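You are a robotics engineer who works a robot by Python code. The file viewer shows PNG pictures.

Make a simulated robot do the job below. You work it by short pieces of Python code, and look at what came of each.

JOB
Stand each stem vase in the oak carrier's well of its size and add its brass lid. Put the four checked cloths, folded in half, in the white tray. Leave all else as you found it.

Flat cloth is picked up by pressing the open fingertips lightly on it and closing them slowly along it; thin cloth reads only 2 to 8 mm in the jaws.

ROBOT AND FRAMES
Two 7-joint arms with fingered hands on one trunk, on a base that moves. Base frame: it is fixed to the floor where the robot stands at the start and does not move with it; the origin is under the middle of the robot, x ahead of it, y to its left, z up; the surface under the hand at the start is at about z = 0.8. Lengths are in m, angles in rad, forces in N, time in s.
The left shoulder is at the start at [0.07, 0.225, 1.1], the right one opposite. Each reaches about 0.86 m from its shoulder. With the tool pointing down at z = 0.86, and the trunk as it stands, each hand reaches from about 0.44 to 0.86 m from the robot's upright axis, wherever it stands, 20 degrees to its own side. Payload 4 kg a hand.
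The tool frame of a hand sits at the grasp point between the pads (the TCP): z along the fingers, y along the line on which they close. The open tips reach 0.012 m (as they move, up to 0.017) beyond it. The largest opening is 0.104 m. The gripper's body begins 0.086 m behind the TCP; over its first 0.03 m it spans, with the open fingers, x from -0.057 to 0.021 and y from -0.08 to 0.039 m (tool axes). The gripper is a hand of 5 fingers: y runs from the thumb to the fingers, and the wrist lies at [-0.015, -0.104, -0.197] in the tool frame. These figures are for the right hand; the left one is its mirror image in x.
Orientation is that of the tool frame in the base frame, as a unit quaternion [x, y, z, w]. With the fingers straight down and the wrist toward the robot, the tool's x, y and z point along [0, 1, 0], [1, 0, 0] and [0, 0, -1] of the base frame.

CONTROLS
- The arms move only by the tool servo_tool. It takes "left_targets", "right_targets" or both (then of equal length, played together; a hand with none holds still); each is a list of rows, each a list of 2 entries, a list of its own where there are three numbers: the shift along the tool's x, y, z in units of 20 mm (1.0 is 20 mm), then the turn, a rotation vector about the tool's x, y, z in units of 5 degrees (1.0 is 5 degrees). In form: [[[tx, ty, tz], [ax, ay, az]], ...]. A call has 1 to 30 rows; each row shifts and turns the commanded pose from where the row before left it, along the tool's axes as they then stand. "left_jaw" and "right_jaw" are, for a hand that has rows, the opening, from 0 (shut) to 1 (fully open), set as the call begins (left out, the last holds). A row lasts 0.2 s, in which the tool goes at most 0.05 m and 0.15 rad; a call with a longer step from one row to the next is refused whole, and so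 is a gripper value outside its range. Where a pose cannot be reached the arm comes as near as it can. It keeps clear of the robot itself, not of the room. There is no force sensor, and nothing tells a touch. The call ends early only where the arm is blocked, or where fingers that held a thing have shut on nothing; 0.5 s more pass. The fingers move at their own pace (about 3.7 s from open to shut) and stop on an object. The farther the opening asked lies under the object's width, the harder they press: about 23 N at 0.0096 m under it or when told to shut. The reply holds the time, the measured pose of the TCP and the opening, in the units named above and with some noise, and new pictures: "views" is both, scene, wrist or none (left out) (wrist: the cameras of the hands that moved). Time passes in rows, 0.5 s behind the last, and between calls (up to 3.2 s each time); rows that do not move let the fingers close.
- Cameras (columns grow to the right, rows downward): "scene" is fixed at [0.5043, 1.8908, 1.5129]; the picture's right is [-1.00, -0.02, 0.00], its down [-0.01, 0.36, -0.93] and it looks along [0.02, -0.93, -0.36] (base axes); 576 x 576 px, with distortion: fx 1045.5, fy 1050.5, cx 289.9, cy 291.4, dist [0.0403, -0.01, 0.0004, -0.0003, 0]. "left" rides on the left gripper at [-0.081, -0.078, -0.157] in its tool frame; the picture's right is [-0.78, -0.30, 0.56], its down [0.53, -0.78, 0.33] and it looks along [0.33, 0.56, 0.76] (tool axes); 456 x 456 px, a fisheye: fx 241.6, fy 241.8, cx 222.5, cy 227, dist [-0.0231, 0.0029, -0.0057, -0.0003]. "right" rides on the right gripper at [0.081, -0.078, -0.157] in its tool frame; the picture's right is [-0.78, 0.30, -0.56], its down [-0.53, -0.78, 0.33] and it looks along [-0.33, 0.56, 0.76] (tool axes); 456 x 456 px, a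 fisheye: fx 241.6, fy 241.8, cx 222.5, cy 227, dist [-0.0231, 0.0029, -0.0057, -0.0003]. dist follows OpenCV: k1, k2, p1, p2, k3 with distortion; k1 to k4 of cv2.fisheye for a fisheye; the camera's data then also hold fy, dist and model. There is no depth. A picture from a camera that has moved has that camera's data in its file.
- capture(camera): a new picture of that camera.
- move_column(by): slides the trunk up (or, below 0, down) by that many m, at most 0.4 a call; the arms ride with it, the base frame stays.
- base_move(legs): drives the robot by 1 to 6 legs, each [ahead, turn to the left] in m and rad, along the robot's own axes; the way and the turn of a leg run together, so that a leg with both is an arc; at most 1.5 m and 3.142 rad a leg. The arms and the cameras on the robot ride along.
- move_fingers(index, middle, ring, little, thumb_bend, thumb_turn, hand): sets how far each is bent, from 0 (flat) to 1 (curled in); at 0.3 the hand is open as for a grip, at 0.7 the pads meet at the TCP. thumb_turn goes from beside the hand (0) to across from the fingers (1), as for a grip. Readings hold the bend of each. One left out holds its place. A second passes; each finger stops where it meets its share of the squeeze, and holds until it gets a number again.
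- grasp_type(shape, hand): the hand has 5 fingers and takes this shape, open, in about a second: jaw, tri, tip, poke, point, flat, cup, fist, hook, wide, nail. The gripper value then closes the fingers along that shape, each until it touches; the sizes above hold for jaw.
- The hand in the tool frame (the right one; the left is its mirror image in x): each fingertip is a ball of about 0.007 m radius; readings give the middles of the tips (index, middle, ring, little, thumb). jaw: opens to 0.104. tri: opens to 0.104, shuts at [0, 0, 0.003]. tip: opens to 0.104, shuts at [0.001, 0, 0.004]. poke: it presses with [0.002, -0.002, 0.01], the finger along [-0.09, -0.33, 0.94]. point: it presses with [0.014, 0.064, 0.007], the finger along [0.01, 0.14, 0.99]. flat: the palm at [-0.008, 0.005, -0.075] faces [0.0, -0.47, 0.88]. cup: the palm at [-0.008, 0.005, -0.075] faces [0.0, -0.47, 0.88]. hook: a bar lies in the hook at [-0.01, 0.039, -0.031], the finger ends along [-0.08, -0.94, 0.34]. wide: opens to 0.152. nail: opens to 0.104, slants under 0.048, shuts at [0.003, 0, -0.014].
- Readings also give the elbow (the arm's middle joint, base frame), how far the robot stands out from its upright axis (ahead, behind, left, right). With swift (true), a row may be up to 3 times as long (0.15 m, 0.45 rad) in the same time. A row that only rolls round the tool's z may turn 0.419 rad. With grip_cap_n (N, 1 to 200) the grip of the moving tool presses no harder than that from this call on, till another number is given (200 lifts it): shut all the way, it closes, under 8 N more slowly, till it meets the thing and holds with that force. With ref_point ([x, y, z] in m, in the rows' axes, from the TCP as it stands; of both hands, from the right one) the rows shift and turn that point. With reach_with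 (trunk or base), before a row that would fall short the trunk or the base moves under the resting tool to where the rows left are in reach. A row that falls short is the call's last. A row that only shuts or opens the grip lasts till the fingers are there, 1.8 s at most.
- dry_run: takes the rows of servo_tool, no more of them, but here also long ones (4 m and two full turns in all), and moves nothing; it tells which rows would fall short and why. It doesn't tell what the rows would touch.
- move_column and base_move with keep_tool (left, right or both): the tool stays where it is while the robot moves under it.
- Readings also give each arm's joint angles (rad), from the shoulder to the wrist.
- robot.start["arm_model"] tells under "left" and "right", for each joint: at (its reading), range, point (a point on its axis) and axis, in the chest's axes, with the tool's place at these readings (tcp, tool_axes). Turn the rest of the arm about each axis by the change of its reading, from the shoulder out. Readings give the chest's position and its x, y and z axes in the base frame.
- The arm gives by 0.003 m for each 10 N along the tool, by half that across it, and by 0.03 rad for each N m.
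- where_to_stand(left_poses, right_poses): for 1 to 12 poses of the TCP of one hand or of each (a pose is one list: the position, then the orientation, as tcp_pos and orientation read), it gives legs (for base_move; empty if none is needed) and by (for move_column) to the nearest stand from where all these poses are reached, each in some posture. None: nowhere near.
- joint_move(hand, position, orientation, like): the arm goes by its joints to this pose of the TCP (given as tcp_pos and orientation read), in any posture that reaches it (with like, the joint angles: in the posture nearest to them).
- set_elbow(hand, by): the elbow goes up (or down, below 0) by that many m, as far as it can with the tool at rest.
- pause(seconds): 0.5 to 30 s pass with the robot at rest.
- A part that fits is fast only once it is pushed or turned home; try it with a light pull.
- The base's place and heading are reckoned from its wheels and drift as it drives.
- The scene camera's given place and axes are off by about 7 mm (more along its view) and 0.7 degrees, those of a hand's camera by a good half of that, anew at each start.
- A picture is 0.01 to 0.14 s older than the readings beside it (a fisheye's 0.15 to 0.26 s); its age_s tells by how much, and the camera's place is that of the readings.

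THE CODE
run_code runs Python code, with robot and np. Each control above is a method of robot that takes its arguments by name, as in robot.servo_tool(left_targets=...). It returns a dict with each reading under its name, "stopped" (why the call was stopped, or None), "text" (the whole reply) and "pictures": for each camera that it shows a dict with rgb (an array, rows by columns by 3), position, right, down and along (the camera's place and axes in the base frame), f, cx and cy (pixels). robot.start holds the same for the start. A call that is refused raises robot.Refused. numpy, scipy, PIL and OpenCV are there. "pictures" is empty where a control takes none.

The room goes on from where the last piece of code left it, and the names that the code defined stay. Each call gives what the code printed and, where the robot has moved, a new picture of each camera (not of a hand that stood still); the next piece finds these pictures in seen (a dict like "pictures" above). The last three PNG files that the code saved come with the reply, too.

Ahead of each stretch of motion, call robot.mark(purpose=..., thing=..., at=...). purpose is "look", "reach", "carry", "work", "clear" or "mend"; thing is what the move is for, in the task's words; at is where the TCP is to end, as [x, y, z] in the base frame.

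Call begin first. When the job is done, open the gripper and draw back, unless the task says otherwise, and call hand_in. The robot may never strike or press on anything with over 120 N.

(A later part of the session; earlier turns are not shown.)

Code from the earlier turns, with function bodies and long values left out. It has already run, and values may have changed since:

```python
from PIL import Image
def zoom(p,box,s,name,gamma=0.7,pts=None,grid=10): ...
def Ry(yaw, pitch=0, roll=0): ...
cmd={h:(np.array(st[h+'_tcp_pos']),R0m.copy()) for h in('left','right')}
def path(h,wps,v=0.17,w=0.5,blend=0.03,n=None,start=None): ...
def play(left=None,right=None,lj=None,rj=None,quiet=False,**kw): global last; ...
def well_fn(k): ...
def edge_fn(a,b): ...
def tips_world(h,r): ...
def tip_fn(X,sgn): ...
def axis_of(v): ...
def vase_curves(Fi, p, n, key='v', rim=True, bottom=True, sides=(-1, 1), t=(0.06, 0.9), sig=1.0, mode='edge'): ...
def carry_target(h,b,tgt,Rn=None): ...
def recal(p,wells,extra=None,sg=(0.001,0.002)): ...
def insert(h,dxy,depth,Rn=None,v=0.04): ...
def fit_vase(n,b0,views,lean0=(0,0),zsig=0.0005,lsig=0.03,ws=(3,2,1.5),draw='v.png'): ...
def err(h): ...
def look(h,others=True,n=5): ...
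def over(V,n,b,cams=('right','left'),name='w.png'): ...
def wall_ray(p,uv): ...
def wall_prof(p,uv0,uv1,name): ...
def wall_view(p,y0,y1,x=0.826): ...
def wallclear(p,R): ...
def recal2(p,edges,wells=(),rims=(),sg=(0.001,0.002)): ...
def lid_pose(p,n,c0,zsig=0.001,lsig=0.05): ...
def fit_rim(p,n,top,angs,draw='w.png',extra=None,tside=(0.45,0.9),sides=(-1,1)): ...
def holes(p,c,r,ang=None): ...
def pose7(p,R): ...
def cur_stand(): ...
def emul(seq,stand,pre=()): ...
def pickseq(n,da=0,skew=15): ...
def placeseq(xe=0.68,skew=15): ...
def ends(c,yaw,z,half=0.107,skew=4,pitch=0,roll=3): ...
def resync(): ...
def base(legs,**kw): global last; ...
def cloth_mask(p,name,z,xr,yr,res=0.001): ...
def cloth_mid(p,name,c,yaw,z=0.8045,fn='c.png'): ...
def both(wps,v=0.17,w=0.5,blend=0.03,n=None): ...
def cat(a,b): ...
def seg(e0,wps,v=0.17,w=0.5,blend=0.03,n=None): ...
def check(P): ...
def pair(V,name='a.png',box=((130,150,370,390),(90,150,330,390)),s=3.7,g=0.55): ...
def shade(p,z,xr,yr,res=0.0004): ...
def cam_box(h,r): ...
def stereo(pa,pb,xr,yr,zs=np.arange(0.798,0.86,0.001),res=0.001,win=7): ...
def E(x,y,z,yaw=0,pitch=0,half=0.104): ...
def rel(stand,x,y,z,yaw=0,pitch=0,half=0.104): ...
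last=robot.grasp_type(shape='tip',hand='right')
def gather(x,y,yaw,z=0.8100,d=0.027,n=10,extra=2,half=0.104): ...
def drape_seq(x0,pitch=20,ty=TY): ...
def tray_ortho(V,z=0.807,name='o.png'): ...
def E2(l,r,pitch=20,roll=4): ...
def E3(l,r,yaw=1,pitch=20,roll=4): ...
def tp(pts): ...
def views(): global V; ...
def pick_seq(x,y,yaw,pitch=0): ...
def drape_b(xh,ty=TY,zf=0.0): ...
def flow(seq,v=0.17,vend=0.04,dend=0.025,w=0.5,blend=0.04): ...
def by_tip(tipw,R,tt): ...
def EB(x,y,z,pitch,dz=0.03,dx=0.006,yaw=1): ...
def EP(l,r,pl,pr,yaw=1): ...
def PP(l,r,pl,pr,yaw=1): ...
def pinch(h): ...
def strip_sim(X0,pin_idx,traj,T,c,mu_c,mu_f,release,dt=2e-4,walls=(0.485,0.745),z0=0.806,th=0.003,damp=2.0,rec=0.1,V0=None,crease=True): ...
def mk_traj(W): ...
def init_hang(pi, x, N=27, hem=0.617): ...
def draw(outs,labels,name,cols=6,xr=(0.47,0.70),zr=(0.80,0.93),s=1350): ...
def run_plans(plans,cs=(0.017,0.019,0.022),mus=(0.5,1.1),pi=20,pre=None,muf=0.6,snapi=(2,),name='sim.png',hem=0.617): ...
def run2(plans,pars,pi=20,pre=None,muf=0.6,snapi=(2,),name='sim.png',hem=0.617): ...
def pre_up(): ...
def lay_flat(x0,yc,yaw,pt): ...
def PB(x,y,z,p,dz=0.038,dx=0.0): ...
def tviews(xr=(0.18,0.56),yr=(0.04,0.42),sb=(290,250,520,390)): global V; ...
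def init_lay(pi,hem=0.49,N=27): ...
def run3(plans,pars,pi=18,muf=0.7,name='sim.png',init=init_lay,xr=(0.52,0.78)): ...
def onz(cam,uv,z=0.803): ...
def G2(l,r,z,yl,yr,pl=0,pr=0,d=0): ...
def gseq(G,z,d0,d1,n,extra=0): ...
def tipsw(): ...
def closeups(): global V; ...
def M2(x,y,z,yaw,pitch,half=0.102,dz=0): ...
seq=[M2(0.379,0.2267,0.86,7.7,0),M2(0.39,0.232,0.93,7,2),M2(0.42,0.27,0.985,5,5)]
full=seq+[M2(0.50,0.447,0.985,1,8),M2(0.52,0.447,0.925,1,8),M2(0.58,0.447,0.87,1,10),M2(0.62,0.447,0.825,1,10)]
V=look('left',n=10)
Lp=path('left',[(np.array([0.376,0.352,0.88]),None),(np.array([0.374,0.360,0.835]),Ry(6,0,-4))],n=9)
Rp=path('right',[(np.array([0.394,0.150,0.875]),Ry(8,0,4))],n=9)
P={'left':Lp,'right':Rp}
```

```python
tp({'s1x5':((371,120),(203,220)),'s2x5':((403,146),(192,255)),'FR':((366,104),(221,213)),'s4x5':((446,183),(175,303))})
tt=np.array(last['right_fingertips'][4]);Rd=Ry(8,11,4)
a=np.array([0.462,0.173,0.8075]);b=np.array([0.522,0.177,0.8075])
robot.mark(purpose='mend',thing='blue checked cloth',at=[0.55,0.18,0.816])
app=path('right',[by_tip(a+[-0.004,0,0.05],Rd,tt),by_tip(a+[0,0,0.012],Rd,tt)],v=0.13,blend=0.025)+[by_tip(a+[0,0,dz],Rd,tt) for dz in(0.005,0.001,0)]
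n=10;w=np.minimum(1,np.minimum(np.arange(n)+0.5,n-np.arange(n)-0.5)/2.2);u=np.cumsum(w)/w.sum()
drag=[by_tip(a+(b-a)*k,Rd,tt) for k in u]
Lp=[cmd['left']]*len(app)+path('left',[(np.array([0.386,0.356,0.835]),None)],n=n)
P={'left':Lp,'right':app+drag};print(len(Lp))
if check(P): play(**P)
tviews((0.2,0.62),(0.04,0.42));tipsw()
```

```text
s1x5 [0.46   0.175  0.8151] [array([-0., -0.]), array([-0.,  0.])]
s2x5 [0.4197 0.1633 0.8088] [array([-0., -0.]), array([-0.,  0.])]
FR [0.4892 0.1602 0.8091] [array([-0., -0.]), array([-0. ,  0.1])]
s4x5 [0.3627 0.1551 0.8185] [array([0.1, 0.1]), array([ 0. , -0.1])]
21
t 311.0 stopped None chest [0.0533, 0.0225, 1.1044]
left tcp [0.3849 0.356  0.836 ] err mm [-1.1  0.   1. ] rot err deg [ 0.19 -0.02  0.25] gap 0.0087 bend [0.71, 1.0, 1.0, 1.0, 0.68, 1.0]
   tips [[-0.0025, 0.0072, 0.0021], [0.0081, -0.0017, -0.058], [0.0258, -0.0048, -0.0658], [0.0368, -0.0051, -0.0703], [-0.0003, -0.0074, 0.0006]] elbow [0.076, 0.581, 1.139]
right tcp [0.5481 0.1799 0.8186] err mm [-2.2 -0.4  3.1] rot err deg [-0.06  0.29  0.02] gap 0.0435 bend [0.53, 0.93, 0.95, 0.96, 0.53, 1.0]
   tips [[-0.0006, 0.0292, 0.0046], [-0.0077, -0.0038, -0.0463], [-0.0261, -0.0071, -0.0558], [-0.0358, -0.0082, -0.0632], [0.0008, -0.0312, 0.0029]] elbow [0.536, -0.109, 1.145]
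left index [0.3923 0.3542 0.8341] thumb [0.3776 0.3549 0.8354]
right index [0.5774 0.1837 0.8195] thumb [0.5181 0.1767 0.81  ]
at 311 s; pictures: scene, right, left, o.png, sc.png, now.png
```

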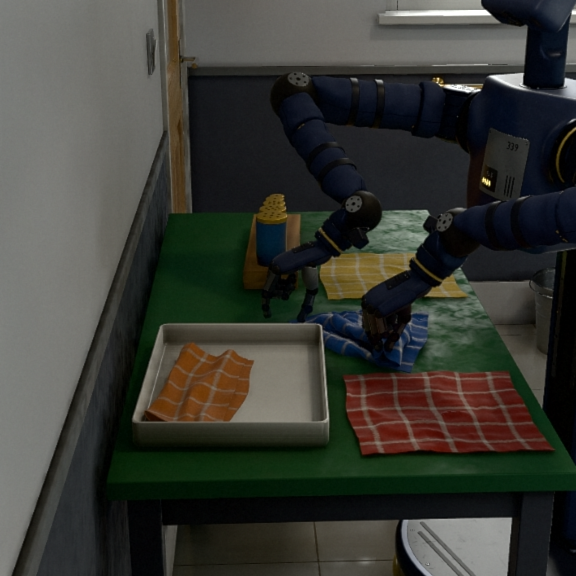

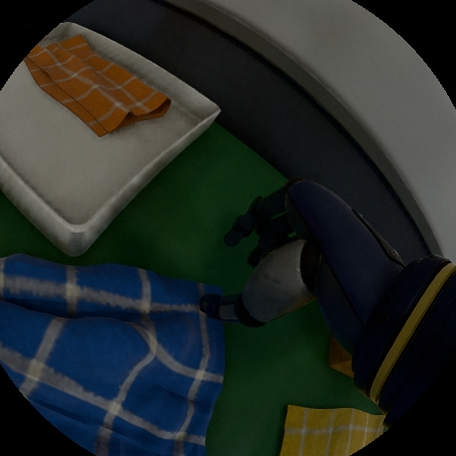

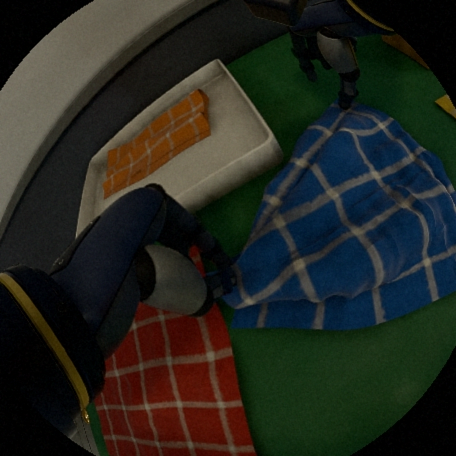

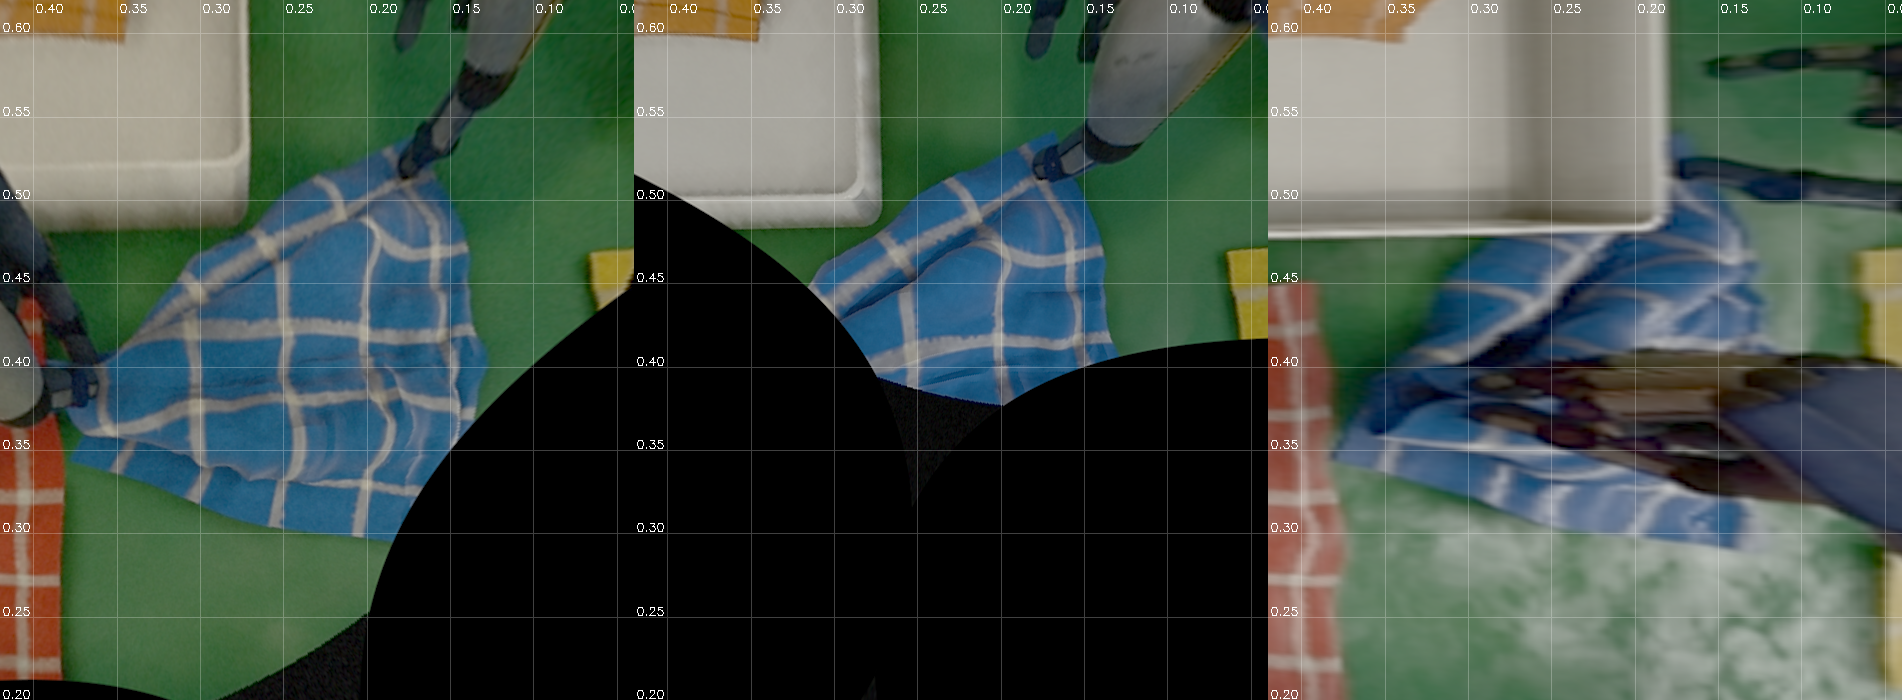

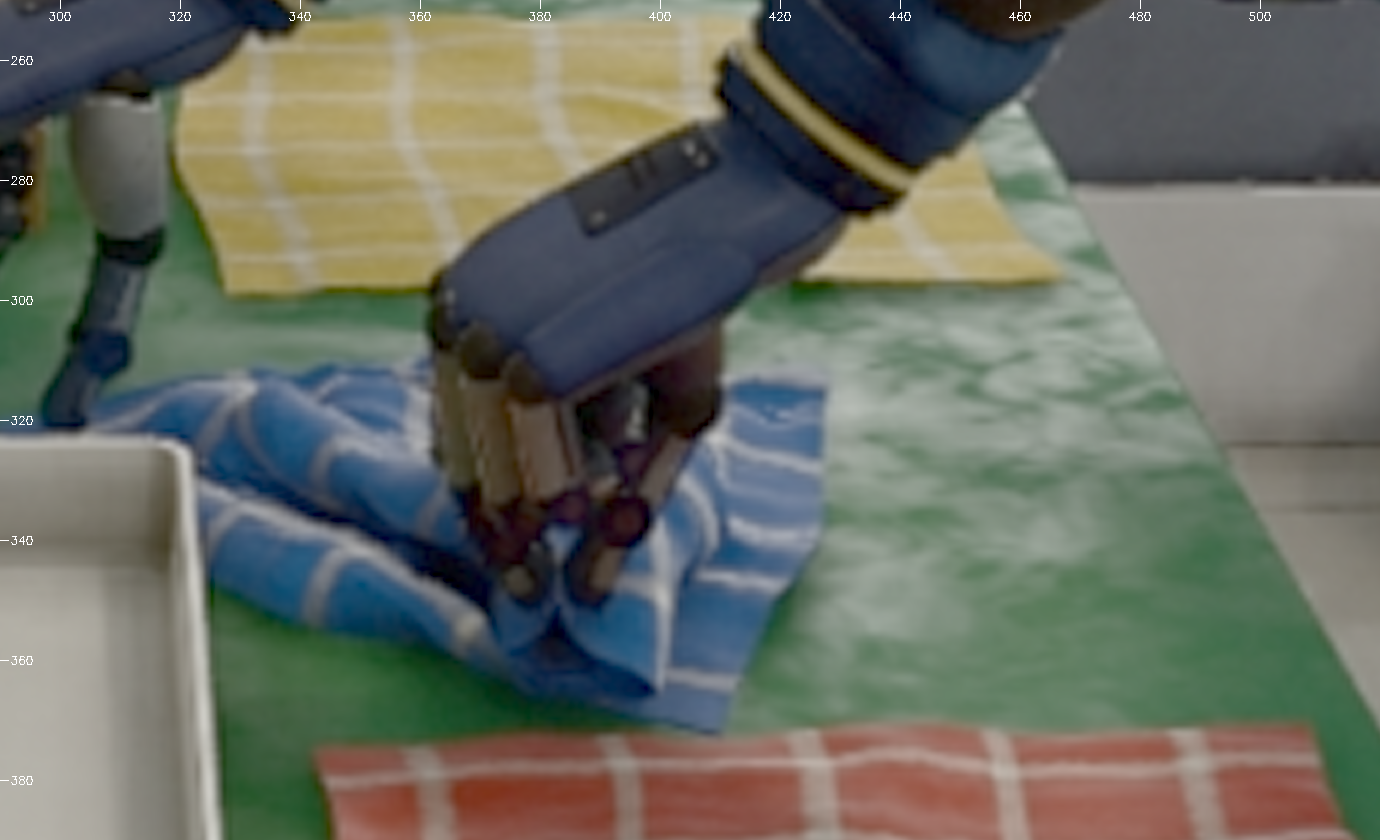

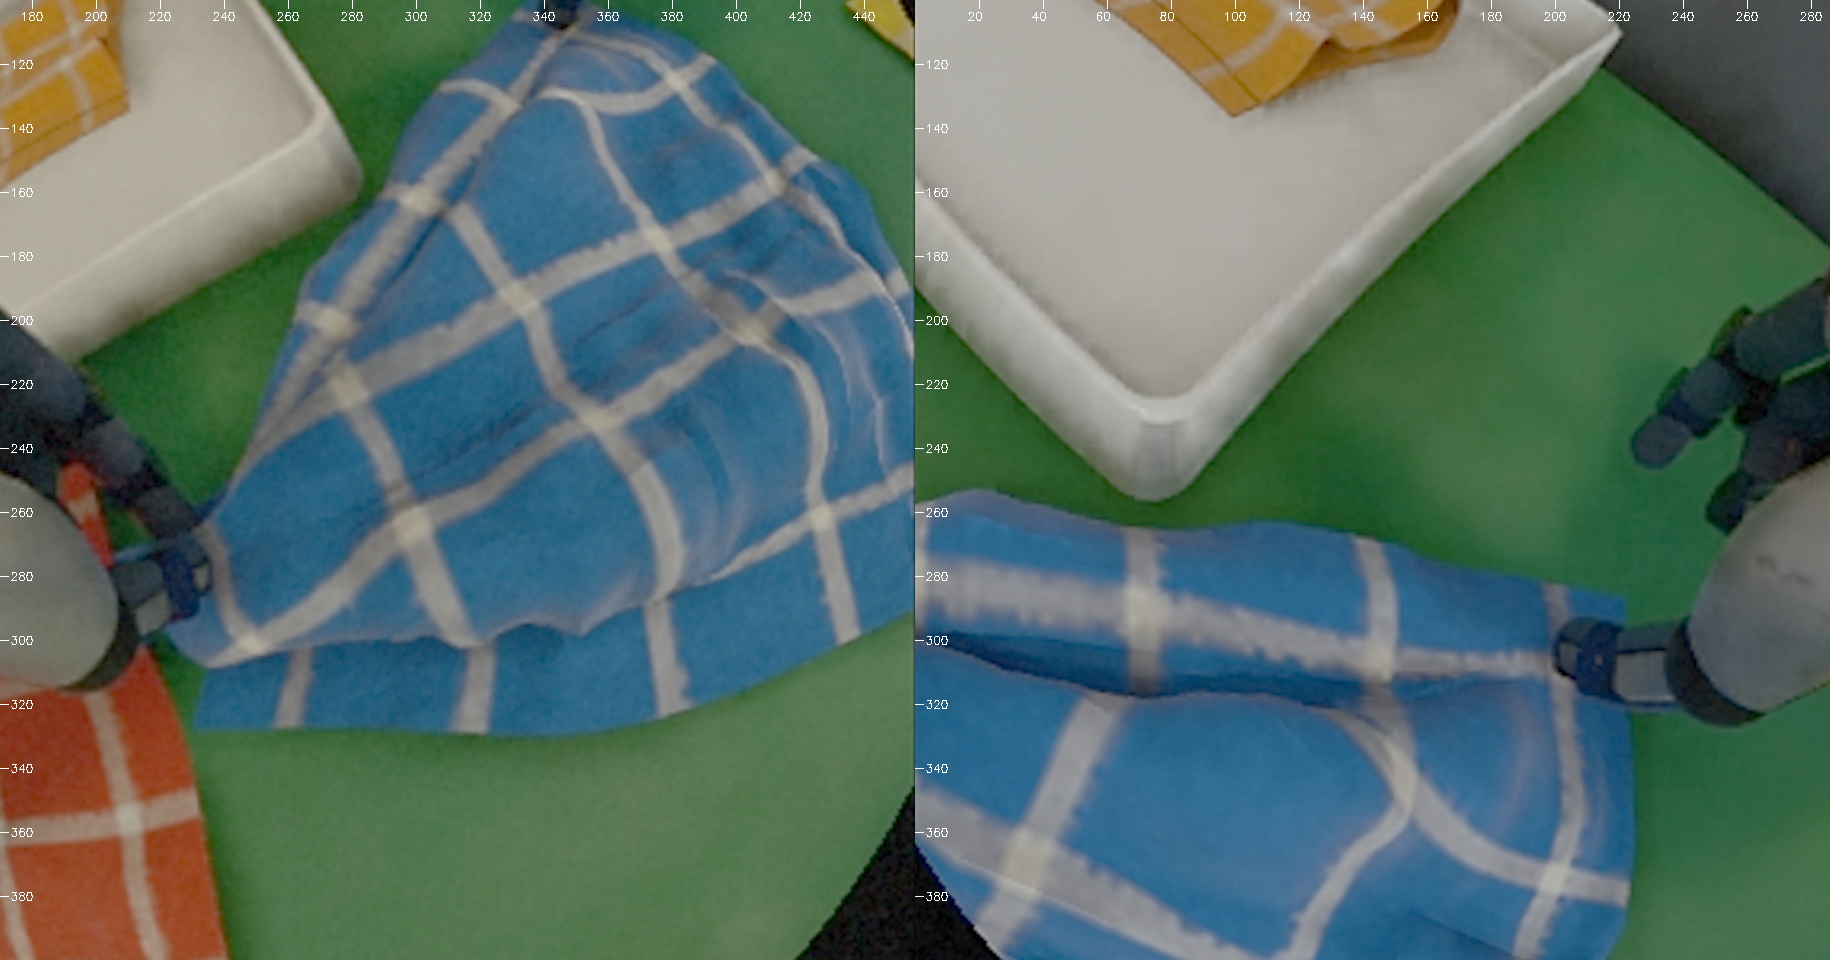

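```python
robot.mark(purpose='reach',thing='blue checked cloth',at=[0.415,0.160,0.812])
pr,Rr_=cmd['right']
Rp=path('right',[(pr+[0,0,0.04],None),(np.array([0.43,0.163,0.858]),Ry(6,2,4)),(np.array([0.414,0.160,0.836]),Ry(5,0.5,4))],v=0.15,blend=0.025)
play(right=Rp,rj=0.46)
tviews((0.2,0.62),(0.04,0.42));closeups();tipsw()
```

```text
t 313.3 stopped None chest [0.0545, 0.0225, 1.1021]
right tcp [0.4139 0.1593 0.8361] err mm [-0.1 -0.7  0.1] rot err deg [ 0.12 -0.08  0.01] gap 0.0463 bend [0.51, 0.93, 0.95, 0.96, 0.53, 1.0]
   tips [[0.0007, 0.0309, 0.0037], [-0.0077, -0.0038, -0.0463], [-0.0261, -0.0071, -0.0558], [-0.0358, -0.0082, -0.0632], [0.0008, -0.0312, 0.0029]] elbow [0.527, -0.069, 1.146]
left index [0.3932 0.3541 0.834 ] thumb [0.3785 0.3548 0.8353]
right index [0.4446 0.163  0.8328] thumb [0.3828 0.1576 0.8329]
at 313 s; pictures: scene, right, o.png, sc.png, now.png
```

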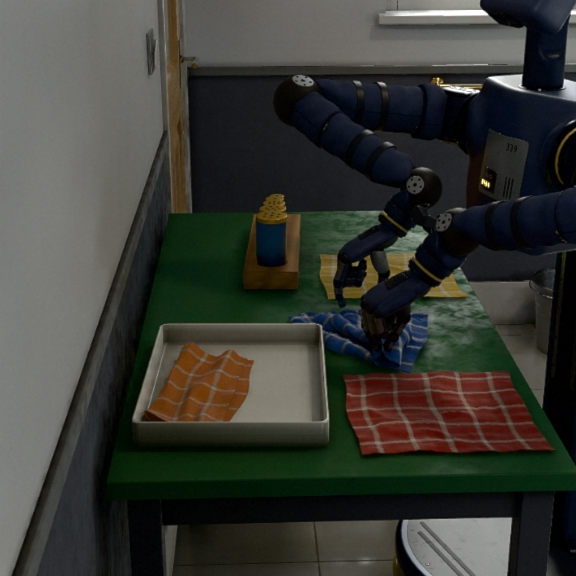

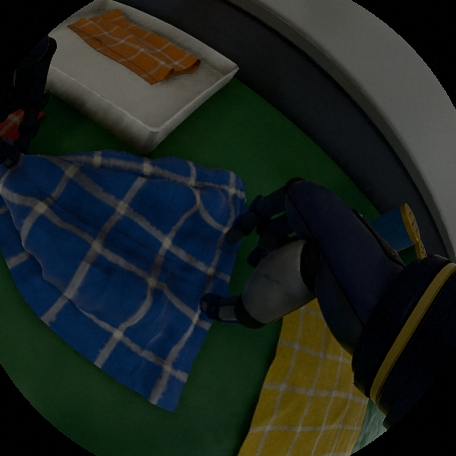

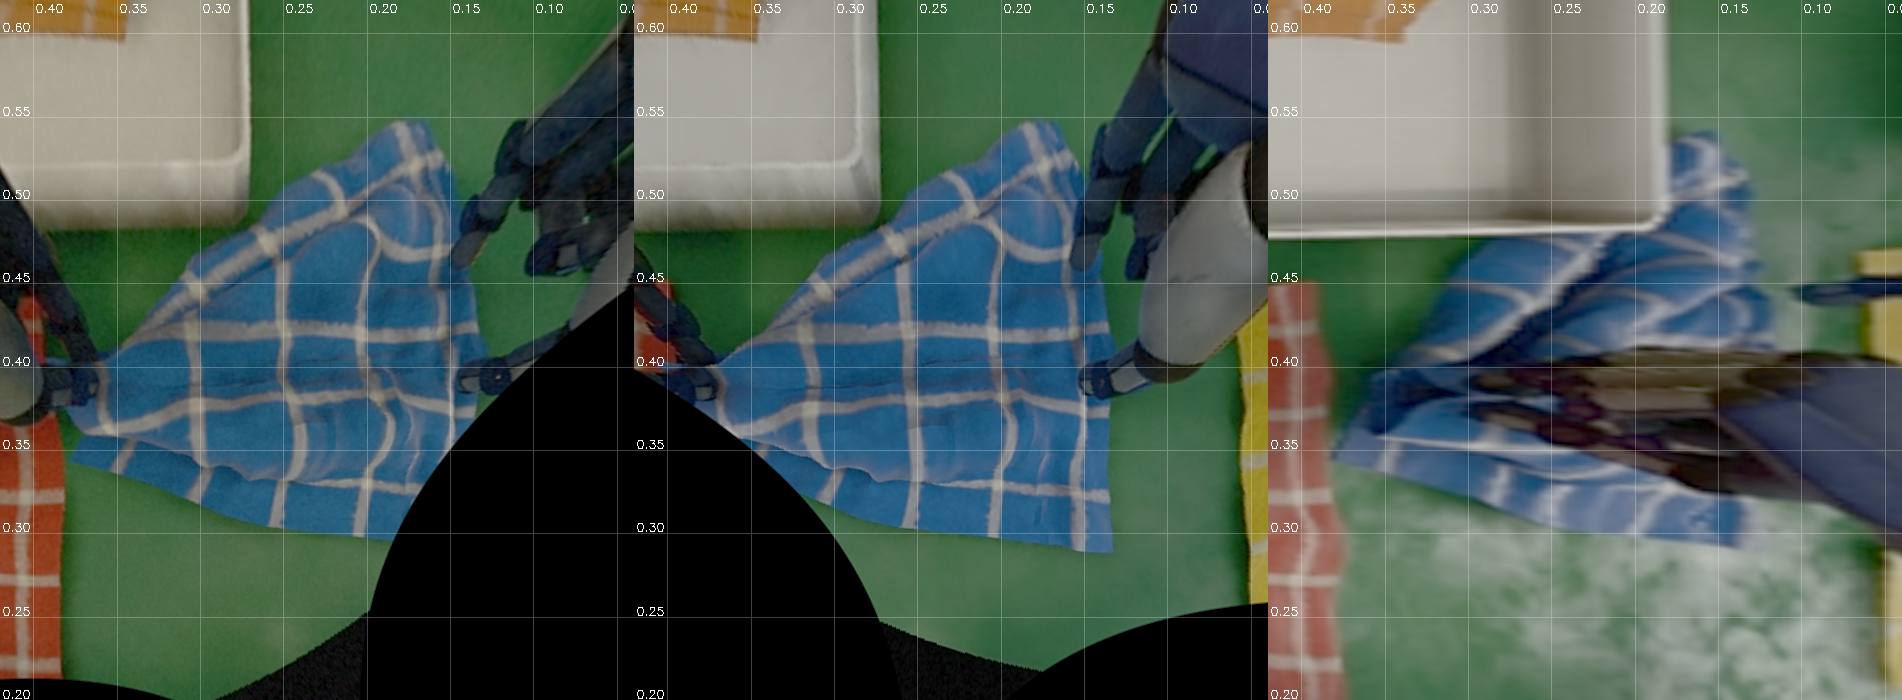

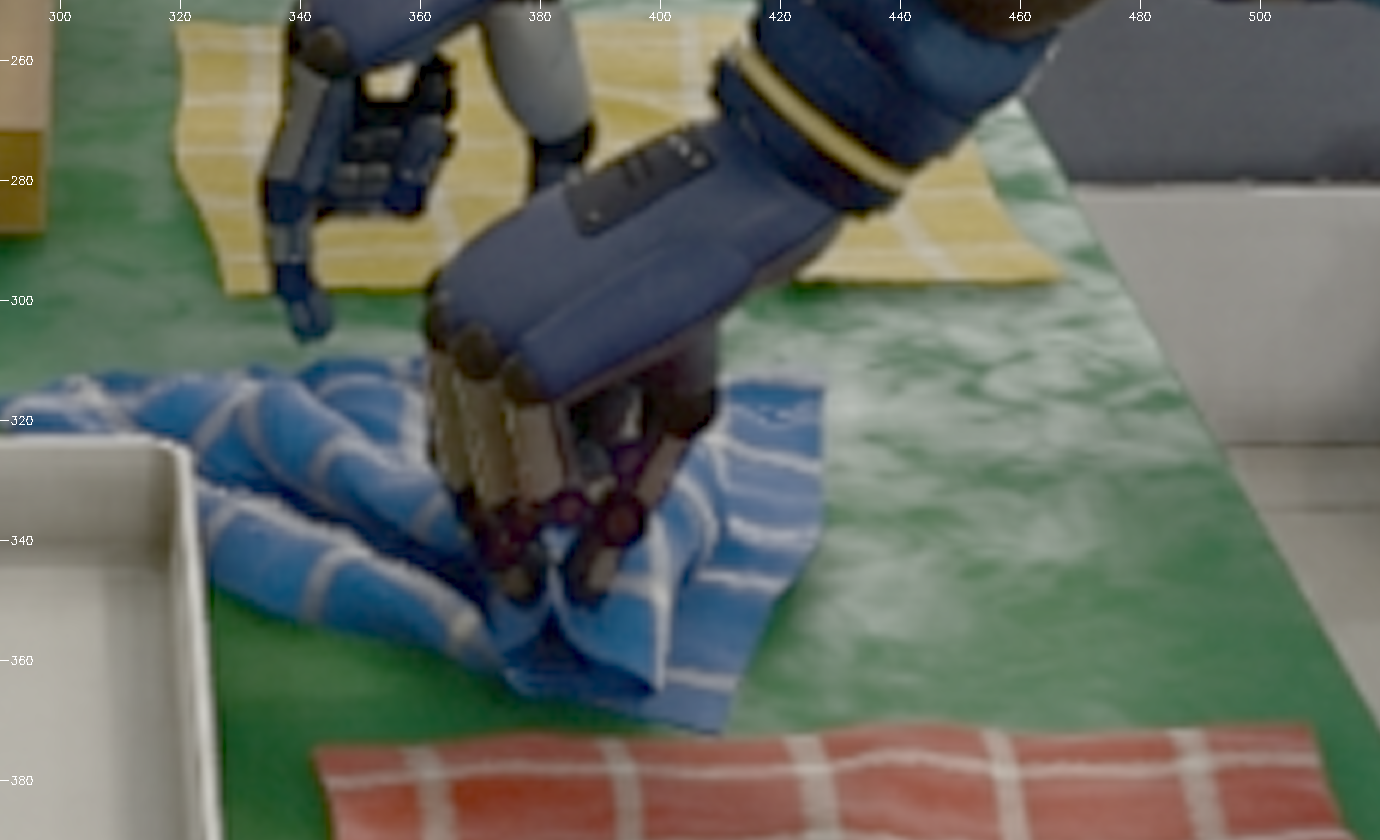

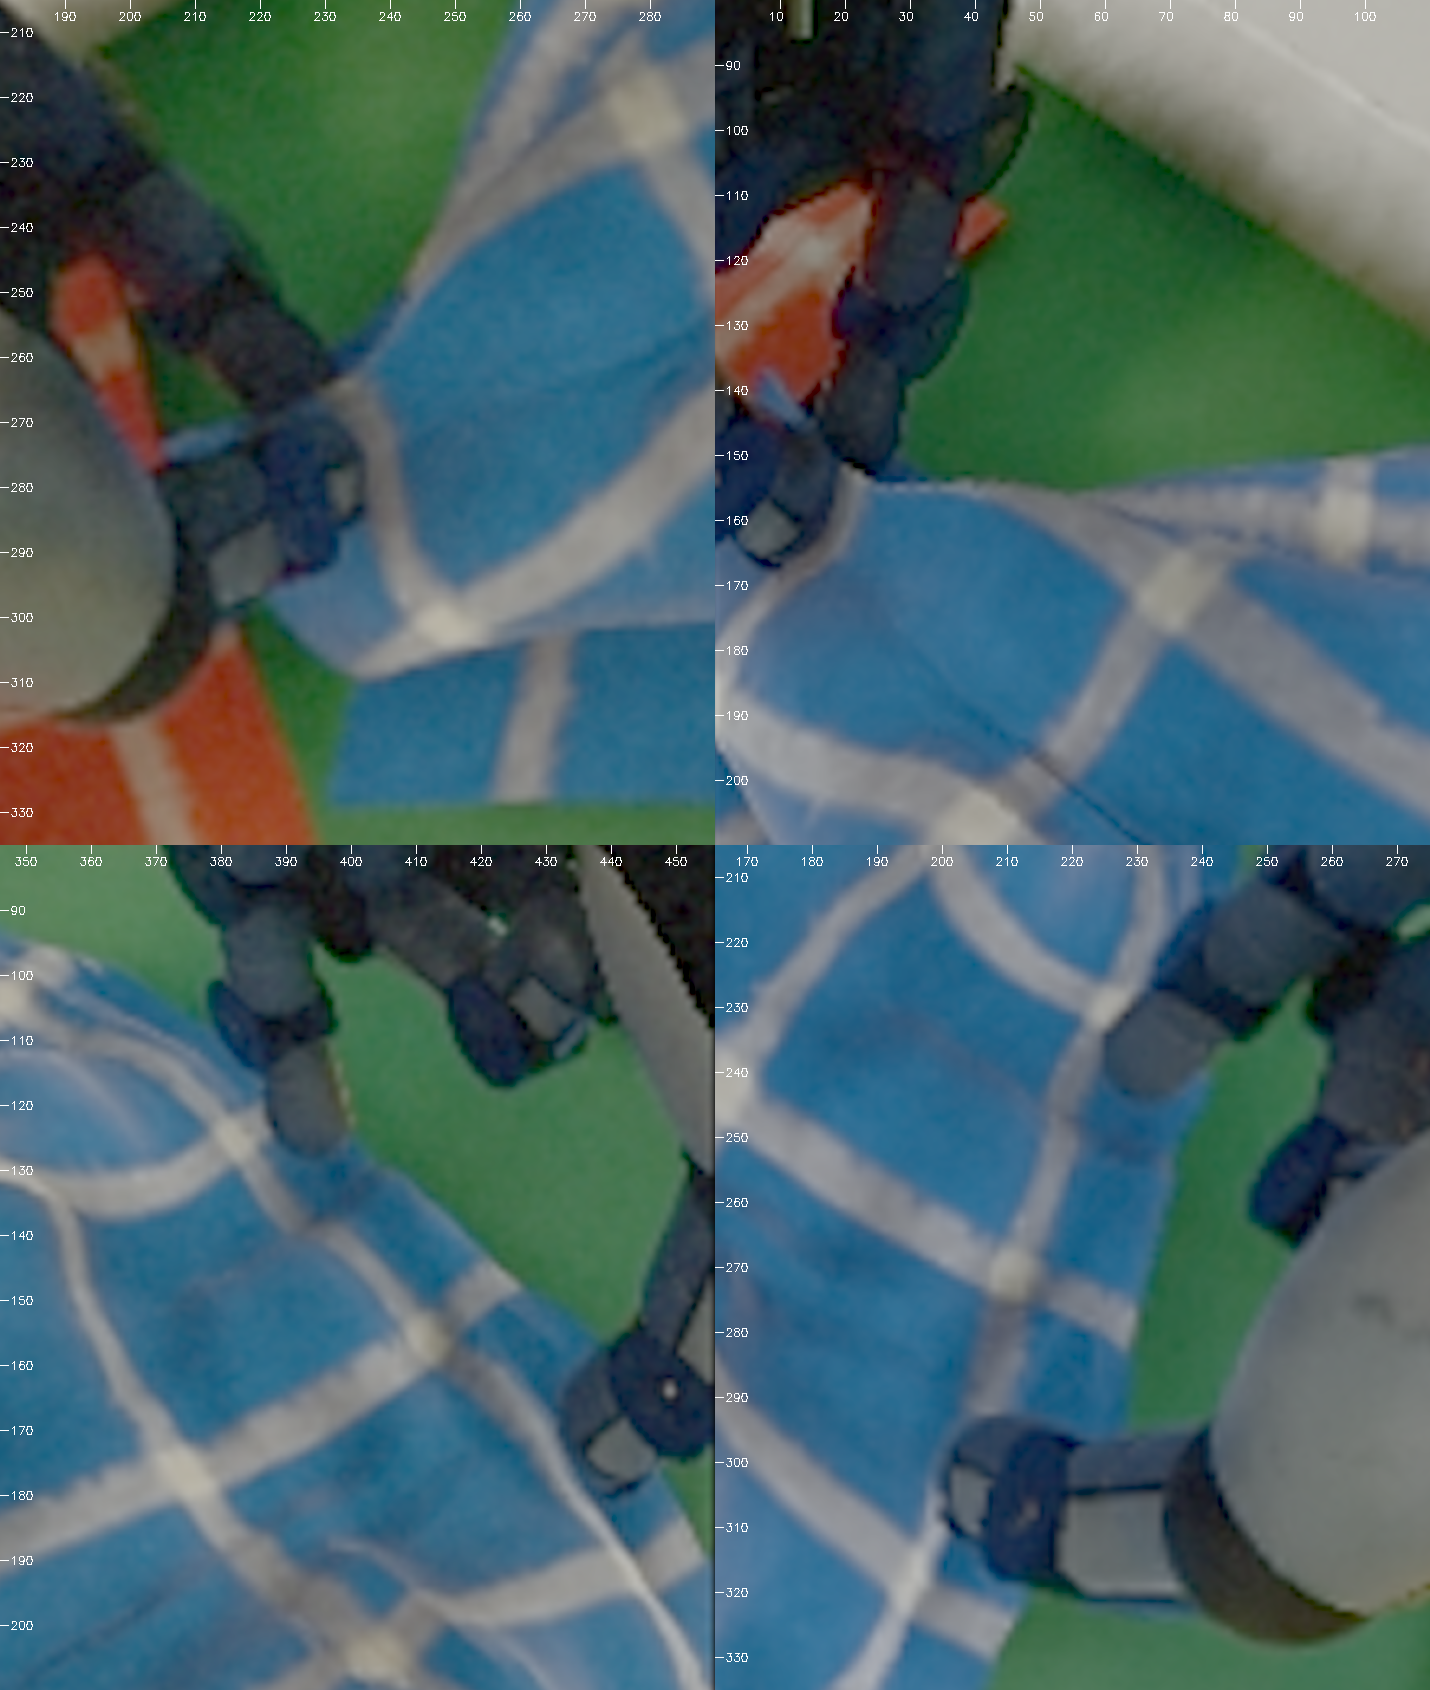

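```python
tp({'s3x5':((412,157),(210.5,272)),'s2x5':((382,125),(226,230)),'s4x5':((443.5,194),(195,317)),'s3e':((424,146),(230,280)),'s4e':((453,186),(209,327)),'s3x4':((374,177),(167,244)),'s4x4':((404,204),(151,283))})
```

```text
s3x5 [0.4187 0.1566 0.8049] [array([-0.1, -0.1]), array([-0. ,  0.1])]
s2x5 [0.463  0.1628 0.8115] [array([-0.1, -0.1]), array([-0.1,  0.1])]
s4x5 [0.3725 0.1525 0.8064] [array([-0.8, -1.3]), array([-0.6,  1.5])]
s3e [0.4217 0.1364 0.807 ] [array([-0. , -0.1]), array([-0. ,  0.1])]
s4e [0.3722 0.1372 0.8067] [array([0.1, 0.1]), array([ 0.1, -0.2])]
s3x4 [0.4204 0.2036 0.8007] [array([0.4, 0.5]), array([ 0.3, -0.6])]
s4x4 [0.3762 0.2009 0.8204] [array([0.6, 0.8]), array([ 0.3, -0.9])]
at 313 s; pictures: none, as the robot has not moved
```

```python
u5=np.array([np.cos(np.radians(5)),np.sin(np.radians(5)),0]);Rn=Ry(5,0.7,4)
c0=np.array([0.4115,0.1605,0.8108])
play(right=[(c0+[0.001,0,dz],Rn) for dz in(0.02,0.011,0.005,0.001,0)])
tipsw()
rows=[(c0-d*u5+[0,0,dz],Rn) for d,dz in((0.003,0),(0.0065,0),(0.010,0),(0.013,0),(0.0155,0),(0.017,0.0003),(0.017,0.0006),(0.017,0.0008),(0.017,0.0008),(0.017,0.0008))]
play(right=rows,rj=0,grip_cap_n=20)
tviews((0.2,0.62),(0.04,0.42));closeups();tipsw()
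```

```text
t 314.3 stopped None chest [0.0543, 0.0225, 1.1022]
right tcp [0.4119 0.1604 0.8128] err mm [-0.6 -0.1  2. ] rot err deg [0.1  0.12 0.01] gap 0.0463 bend [0.51, 0.93, 0.95, 0.96, 0.53, 1.0]
   tips [[0.0007, 0.0309, 0.0037], [-0.0077, -0.0038, -0.0463], [-0.0261, -0.0071, -0.0558], [-0.0358, -0.0082, -0.0632], [0.0008, -0.0312, 0.0029]] elbow [0.527, -0.062, 1.129]
left index [0.3931 0.3542 0.834 ] thumb [0.3784 0.3549 0.8353]
right index [0.4426 0.1641 0.8095] thumb [0.3808 0.1587 0.8096]
t 316.8 stopped None chest [0.0543, 0.0228, 1.1033]
right tcp [0.3942 0.1585 0.8118] err mm [-0.4 -0.5  0.2] rot err deg [-0.06  0.12  0.01] gap 0.008 bend [0.71, 0.96, 0.98, 0.99, 0.72, 1.0]
   tips [[0.0021, 0.0063, 0.002], [-0.0079, -0.004, -0.0514], [-0.0254, -0.0076, -0.0603], [-0.0358, -0.0063, -0.0663], [-0.0027, -0.0014, -0.0003]] elbow [0.523, -0.048, 1.126]
left index [0.3931 0.3543 0.8338] thumb [0.3784 0.355  0.8351]
right index [0.4003 0.1613 0.81  ] thumb [0.393  0.1557 0.8119]
at 317 s; pictures: scene, right, o.png, sc.png, now.png
```

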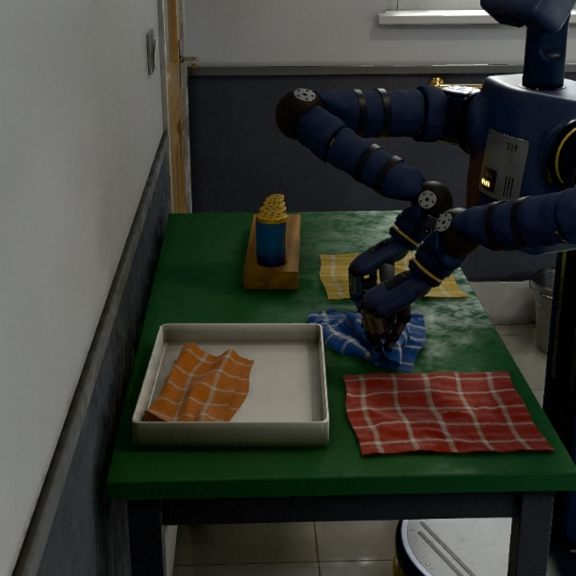

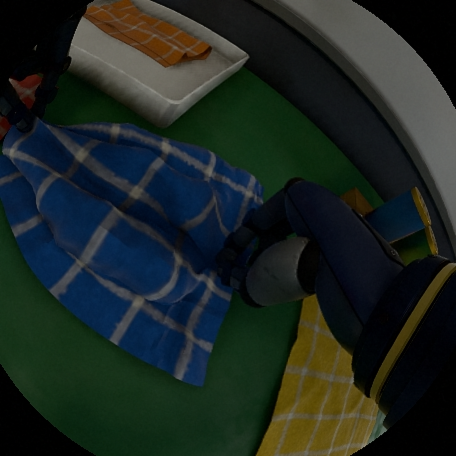

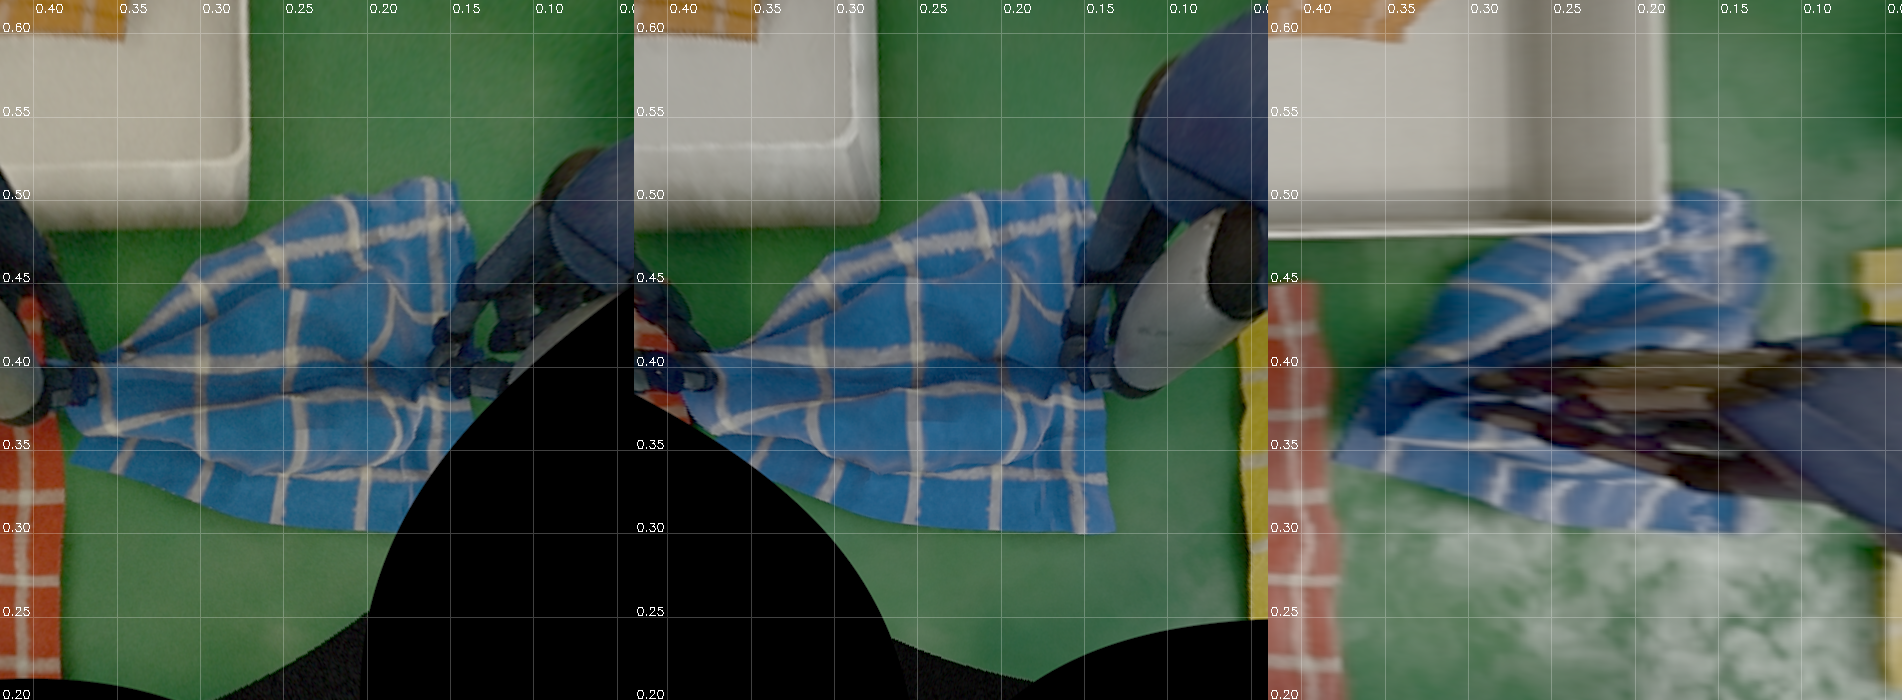

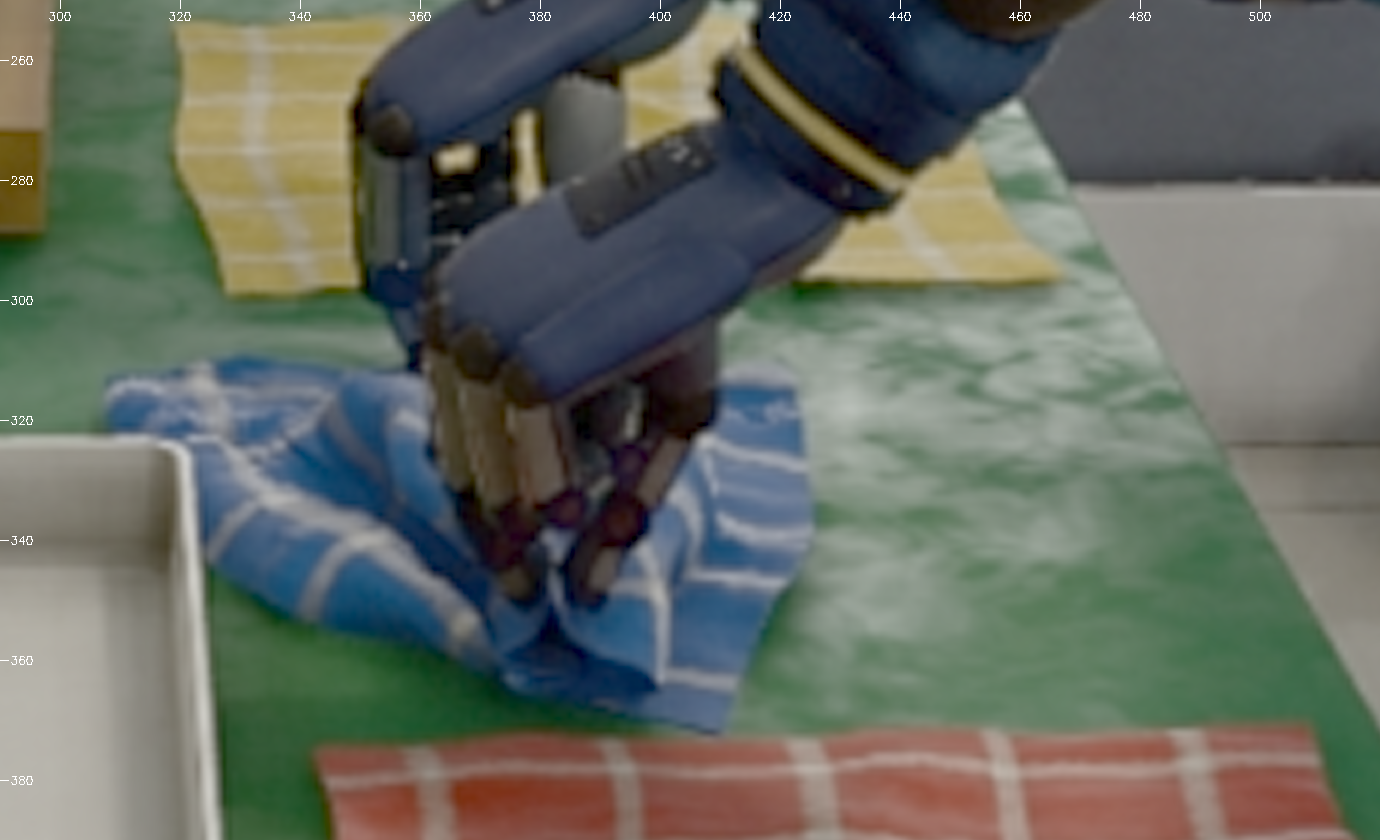

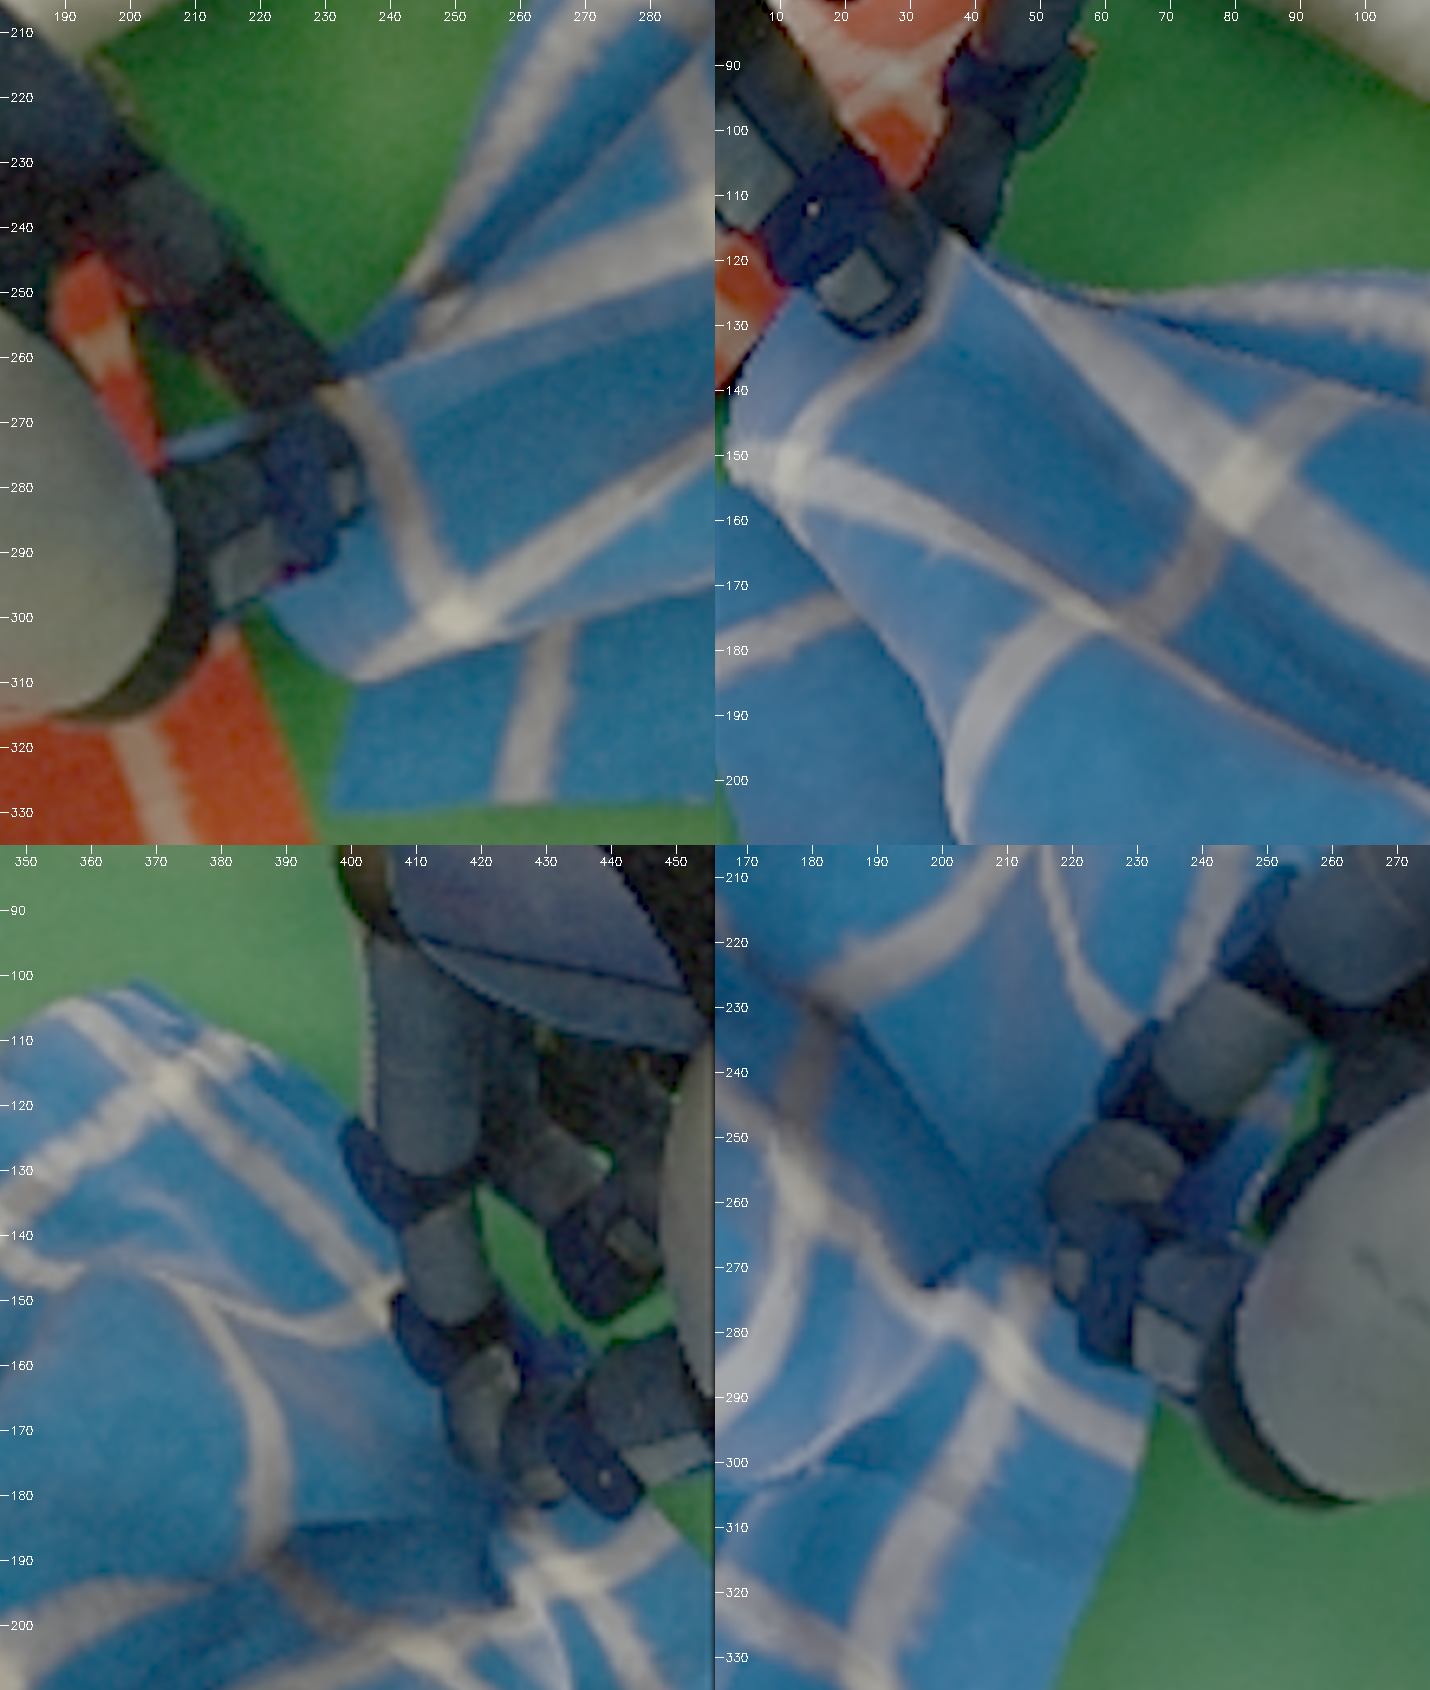

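```python
robot.mark(purpose='mend',thing='blue checked cloth',at=[0.535,0.168,0.816])
tt=np.array([0.0008,-0.0312,0.0029]);Rd=Ry(5,11,4)
a=np.array([0.452,0.163,0.8078]);b=np.array([0.508,0.166,0.8078])
pr=cmd['right'][0]
app=path('right',[(pr+[0,0,0.04],None),by_tip(a+[-0.008,0,0.045],Rd,tt),by_tip(a+[0,0,0.012],Rd,tt)],v=0.11,blend=0.022)+[by_tip(a+[0,0,dz],Rd,tt) for dz in(0.005,0.001,0)]
n=9;w=np.minimum(1,np.minimum(np.arange(n)+0.5,n-np.arange(n)-0.5)/2.2);u=np.cumsum(w)/w.sum()
drag=[by_tip(a+(b-a)*k,Rd,tt) for k in u]
print(len(app),len(drag))
play(right=app+drag,rj=0.46)
tviews((0.2,0.62),(0.04,0.42));tipsw()
```

```text
13 9
t 321.8 stopped None chest [0.0539, 0.0223, 1.1036]
right tcp [0.5372 0.1667 0.8182] err mm [-0.9 -0.9  1.7] rot err deg [0.06 0.09 0.25] gap 0.0456 bend [0.51, 0.93, 0.95, 0.96, 0.53, 1.0]
   tips [[0.0001, 0.0305, 0.004], [-0.0073, -0.0031, -0.0479], [-0.0245, -0.0079, -0.0548], [-0.0366, -0.008, -0.0618], [-0.0001, -0.0299, 0.0028]] elbow [0.534, -0.105, 1.15]
left index [0.3928 0.354  0.8341] thumb [0.3781 0.3547 0.8354]
right index [0.5677 0.1699 0.8201] thumb [0.5085 0.1642 0.8098]
at 322 s; pictures: scene, right, o.png, sc.png, now.png
```

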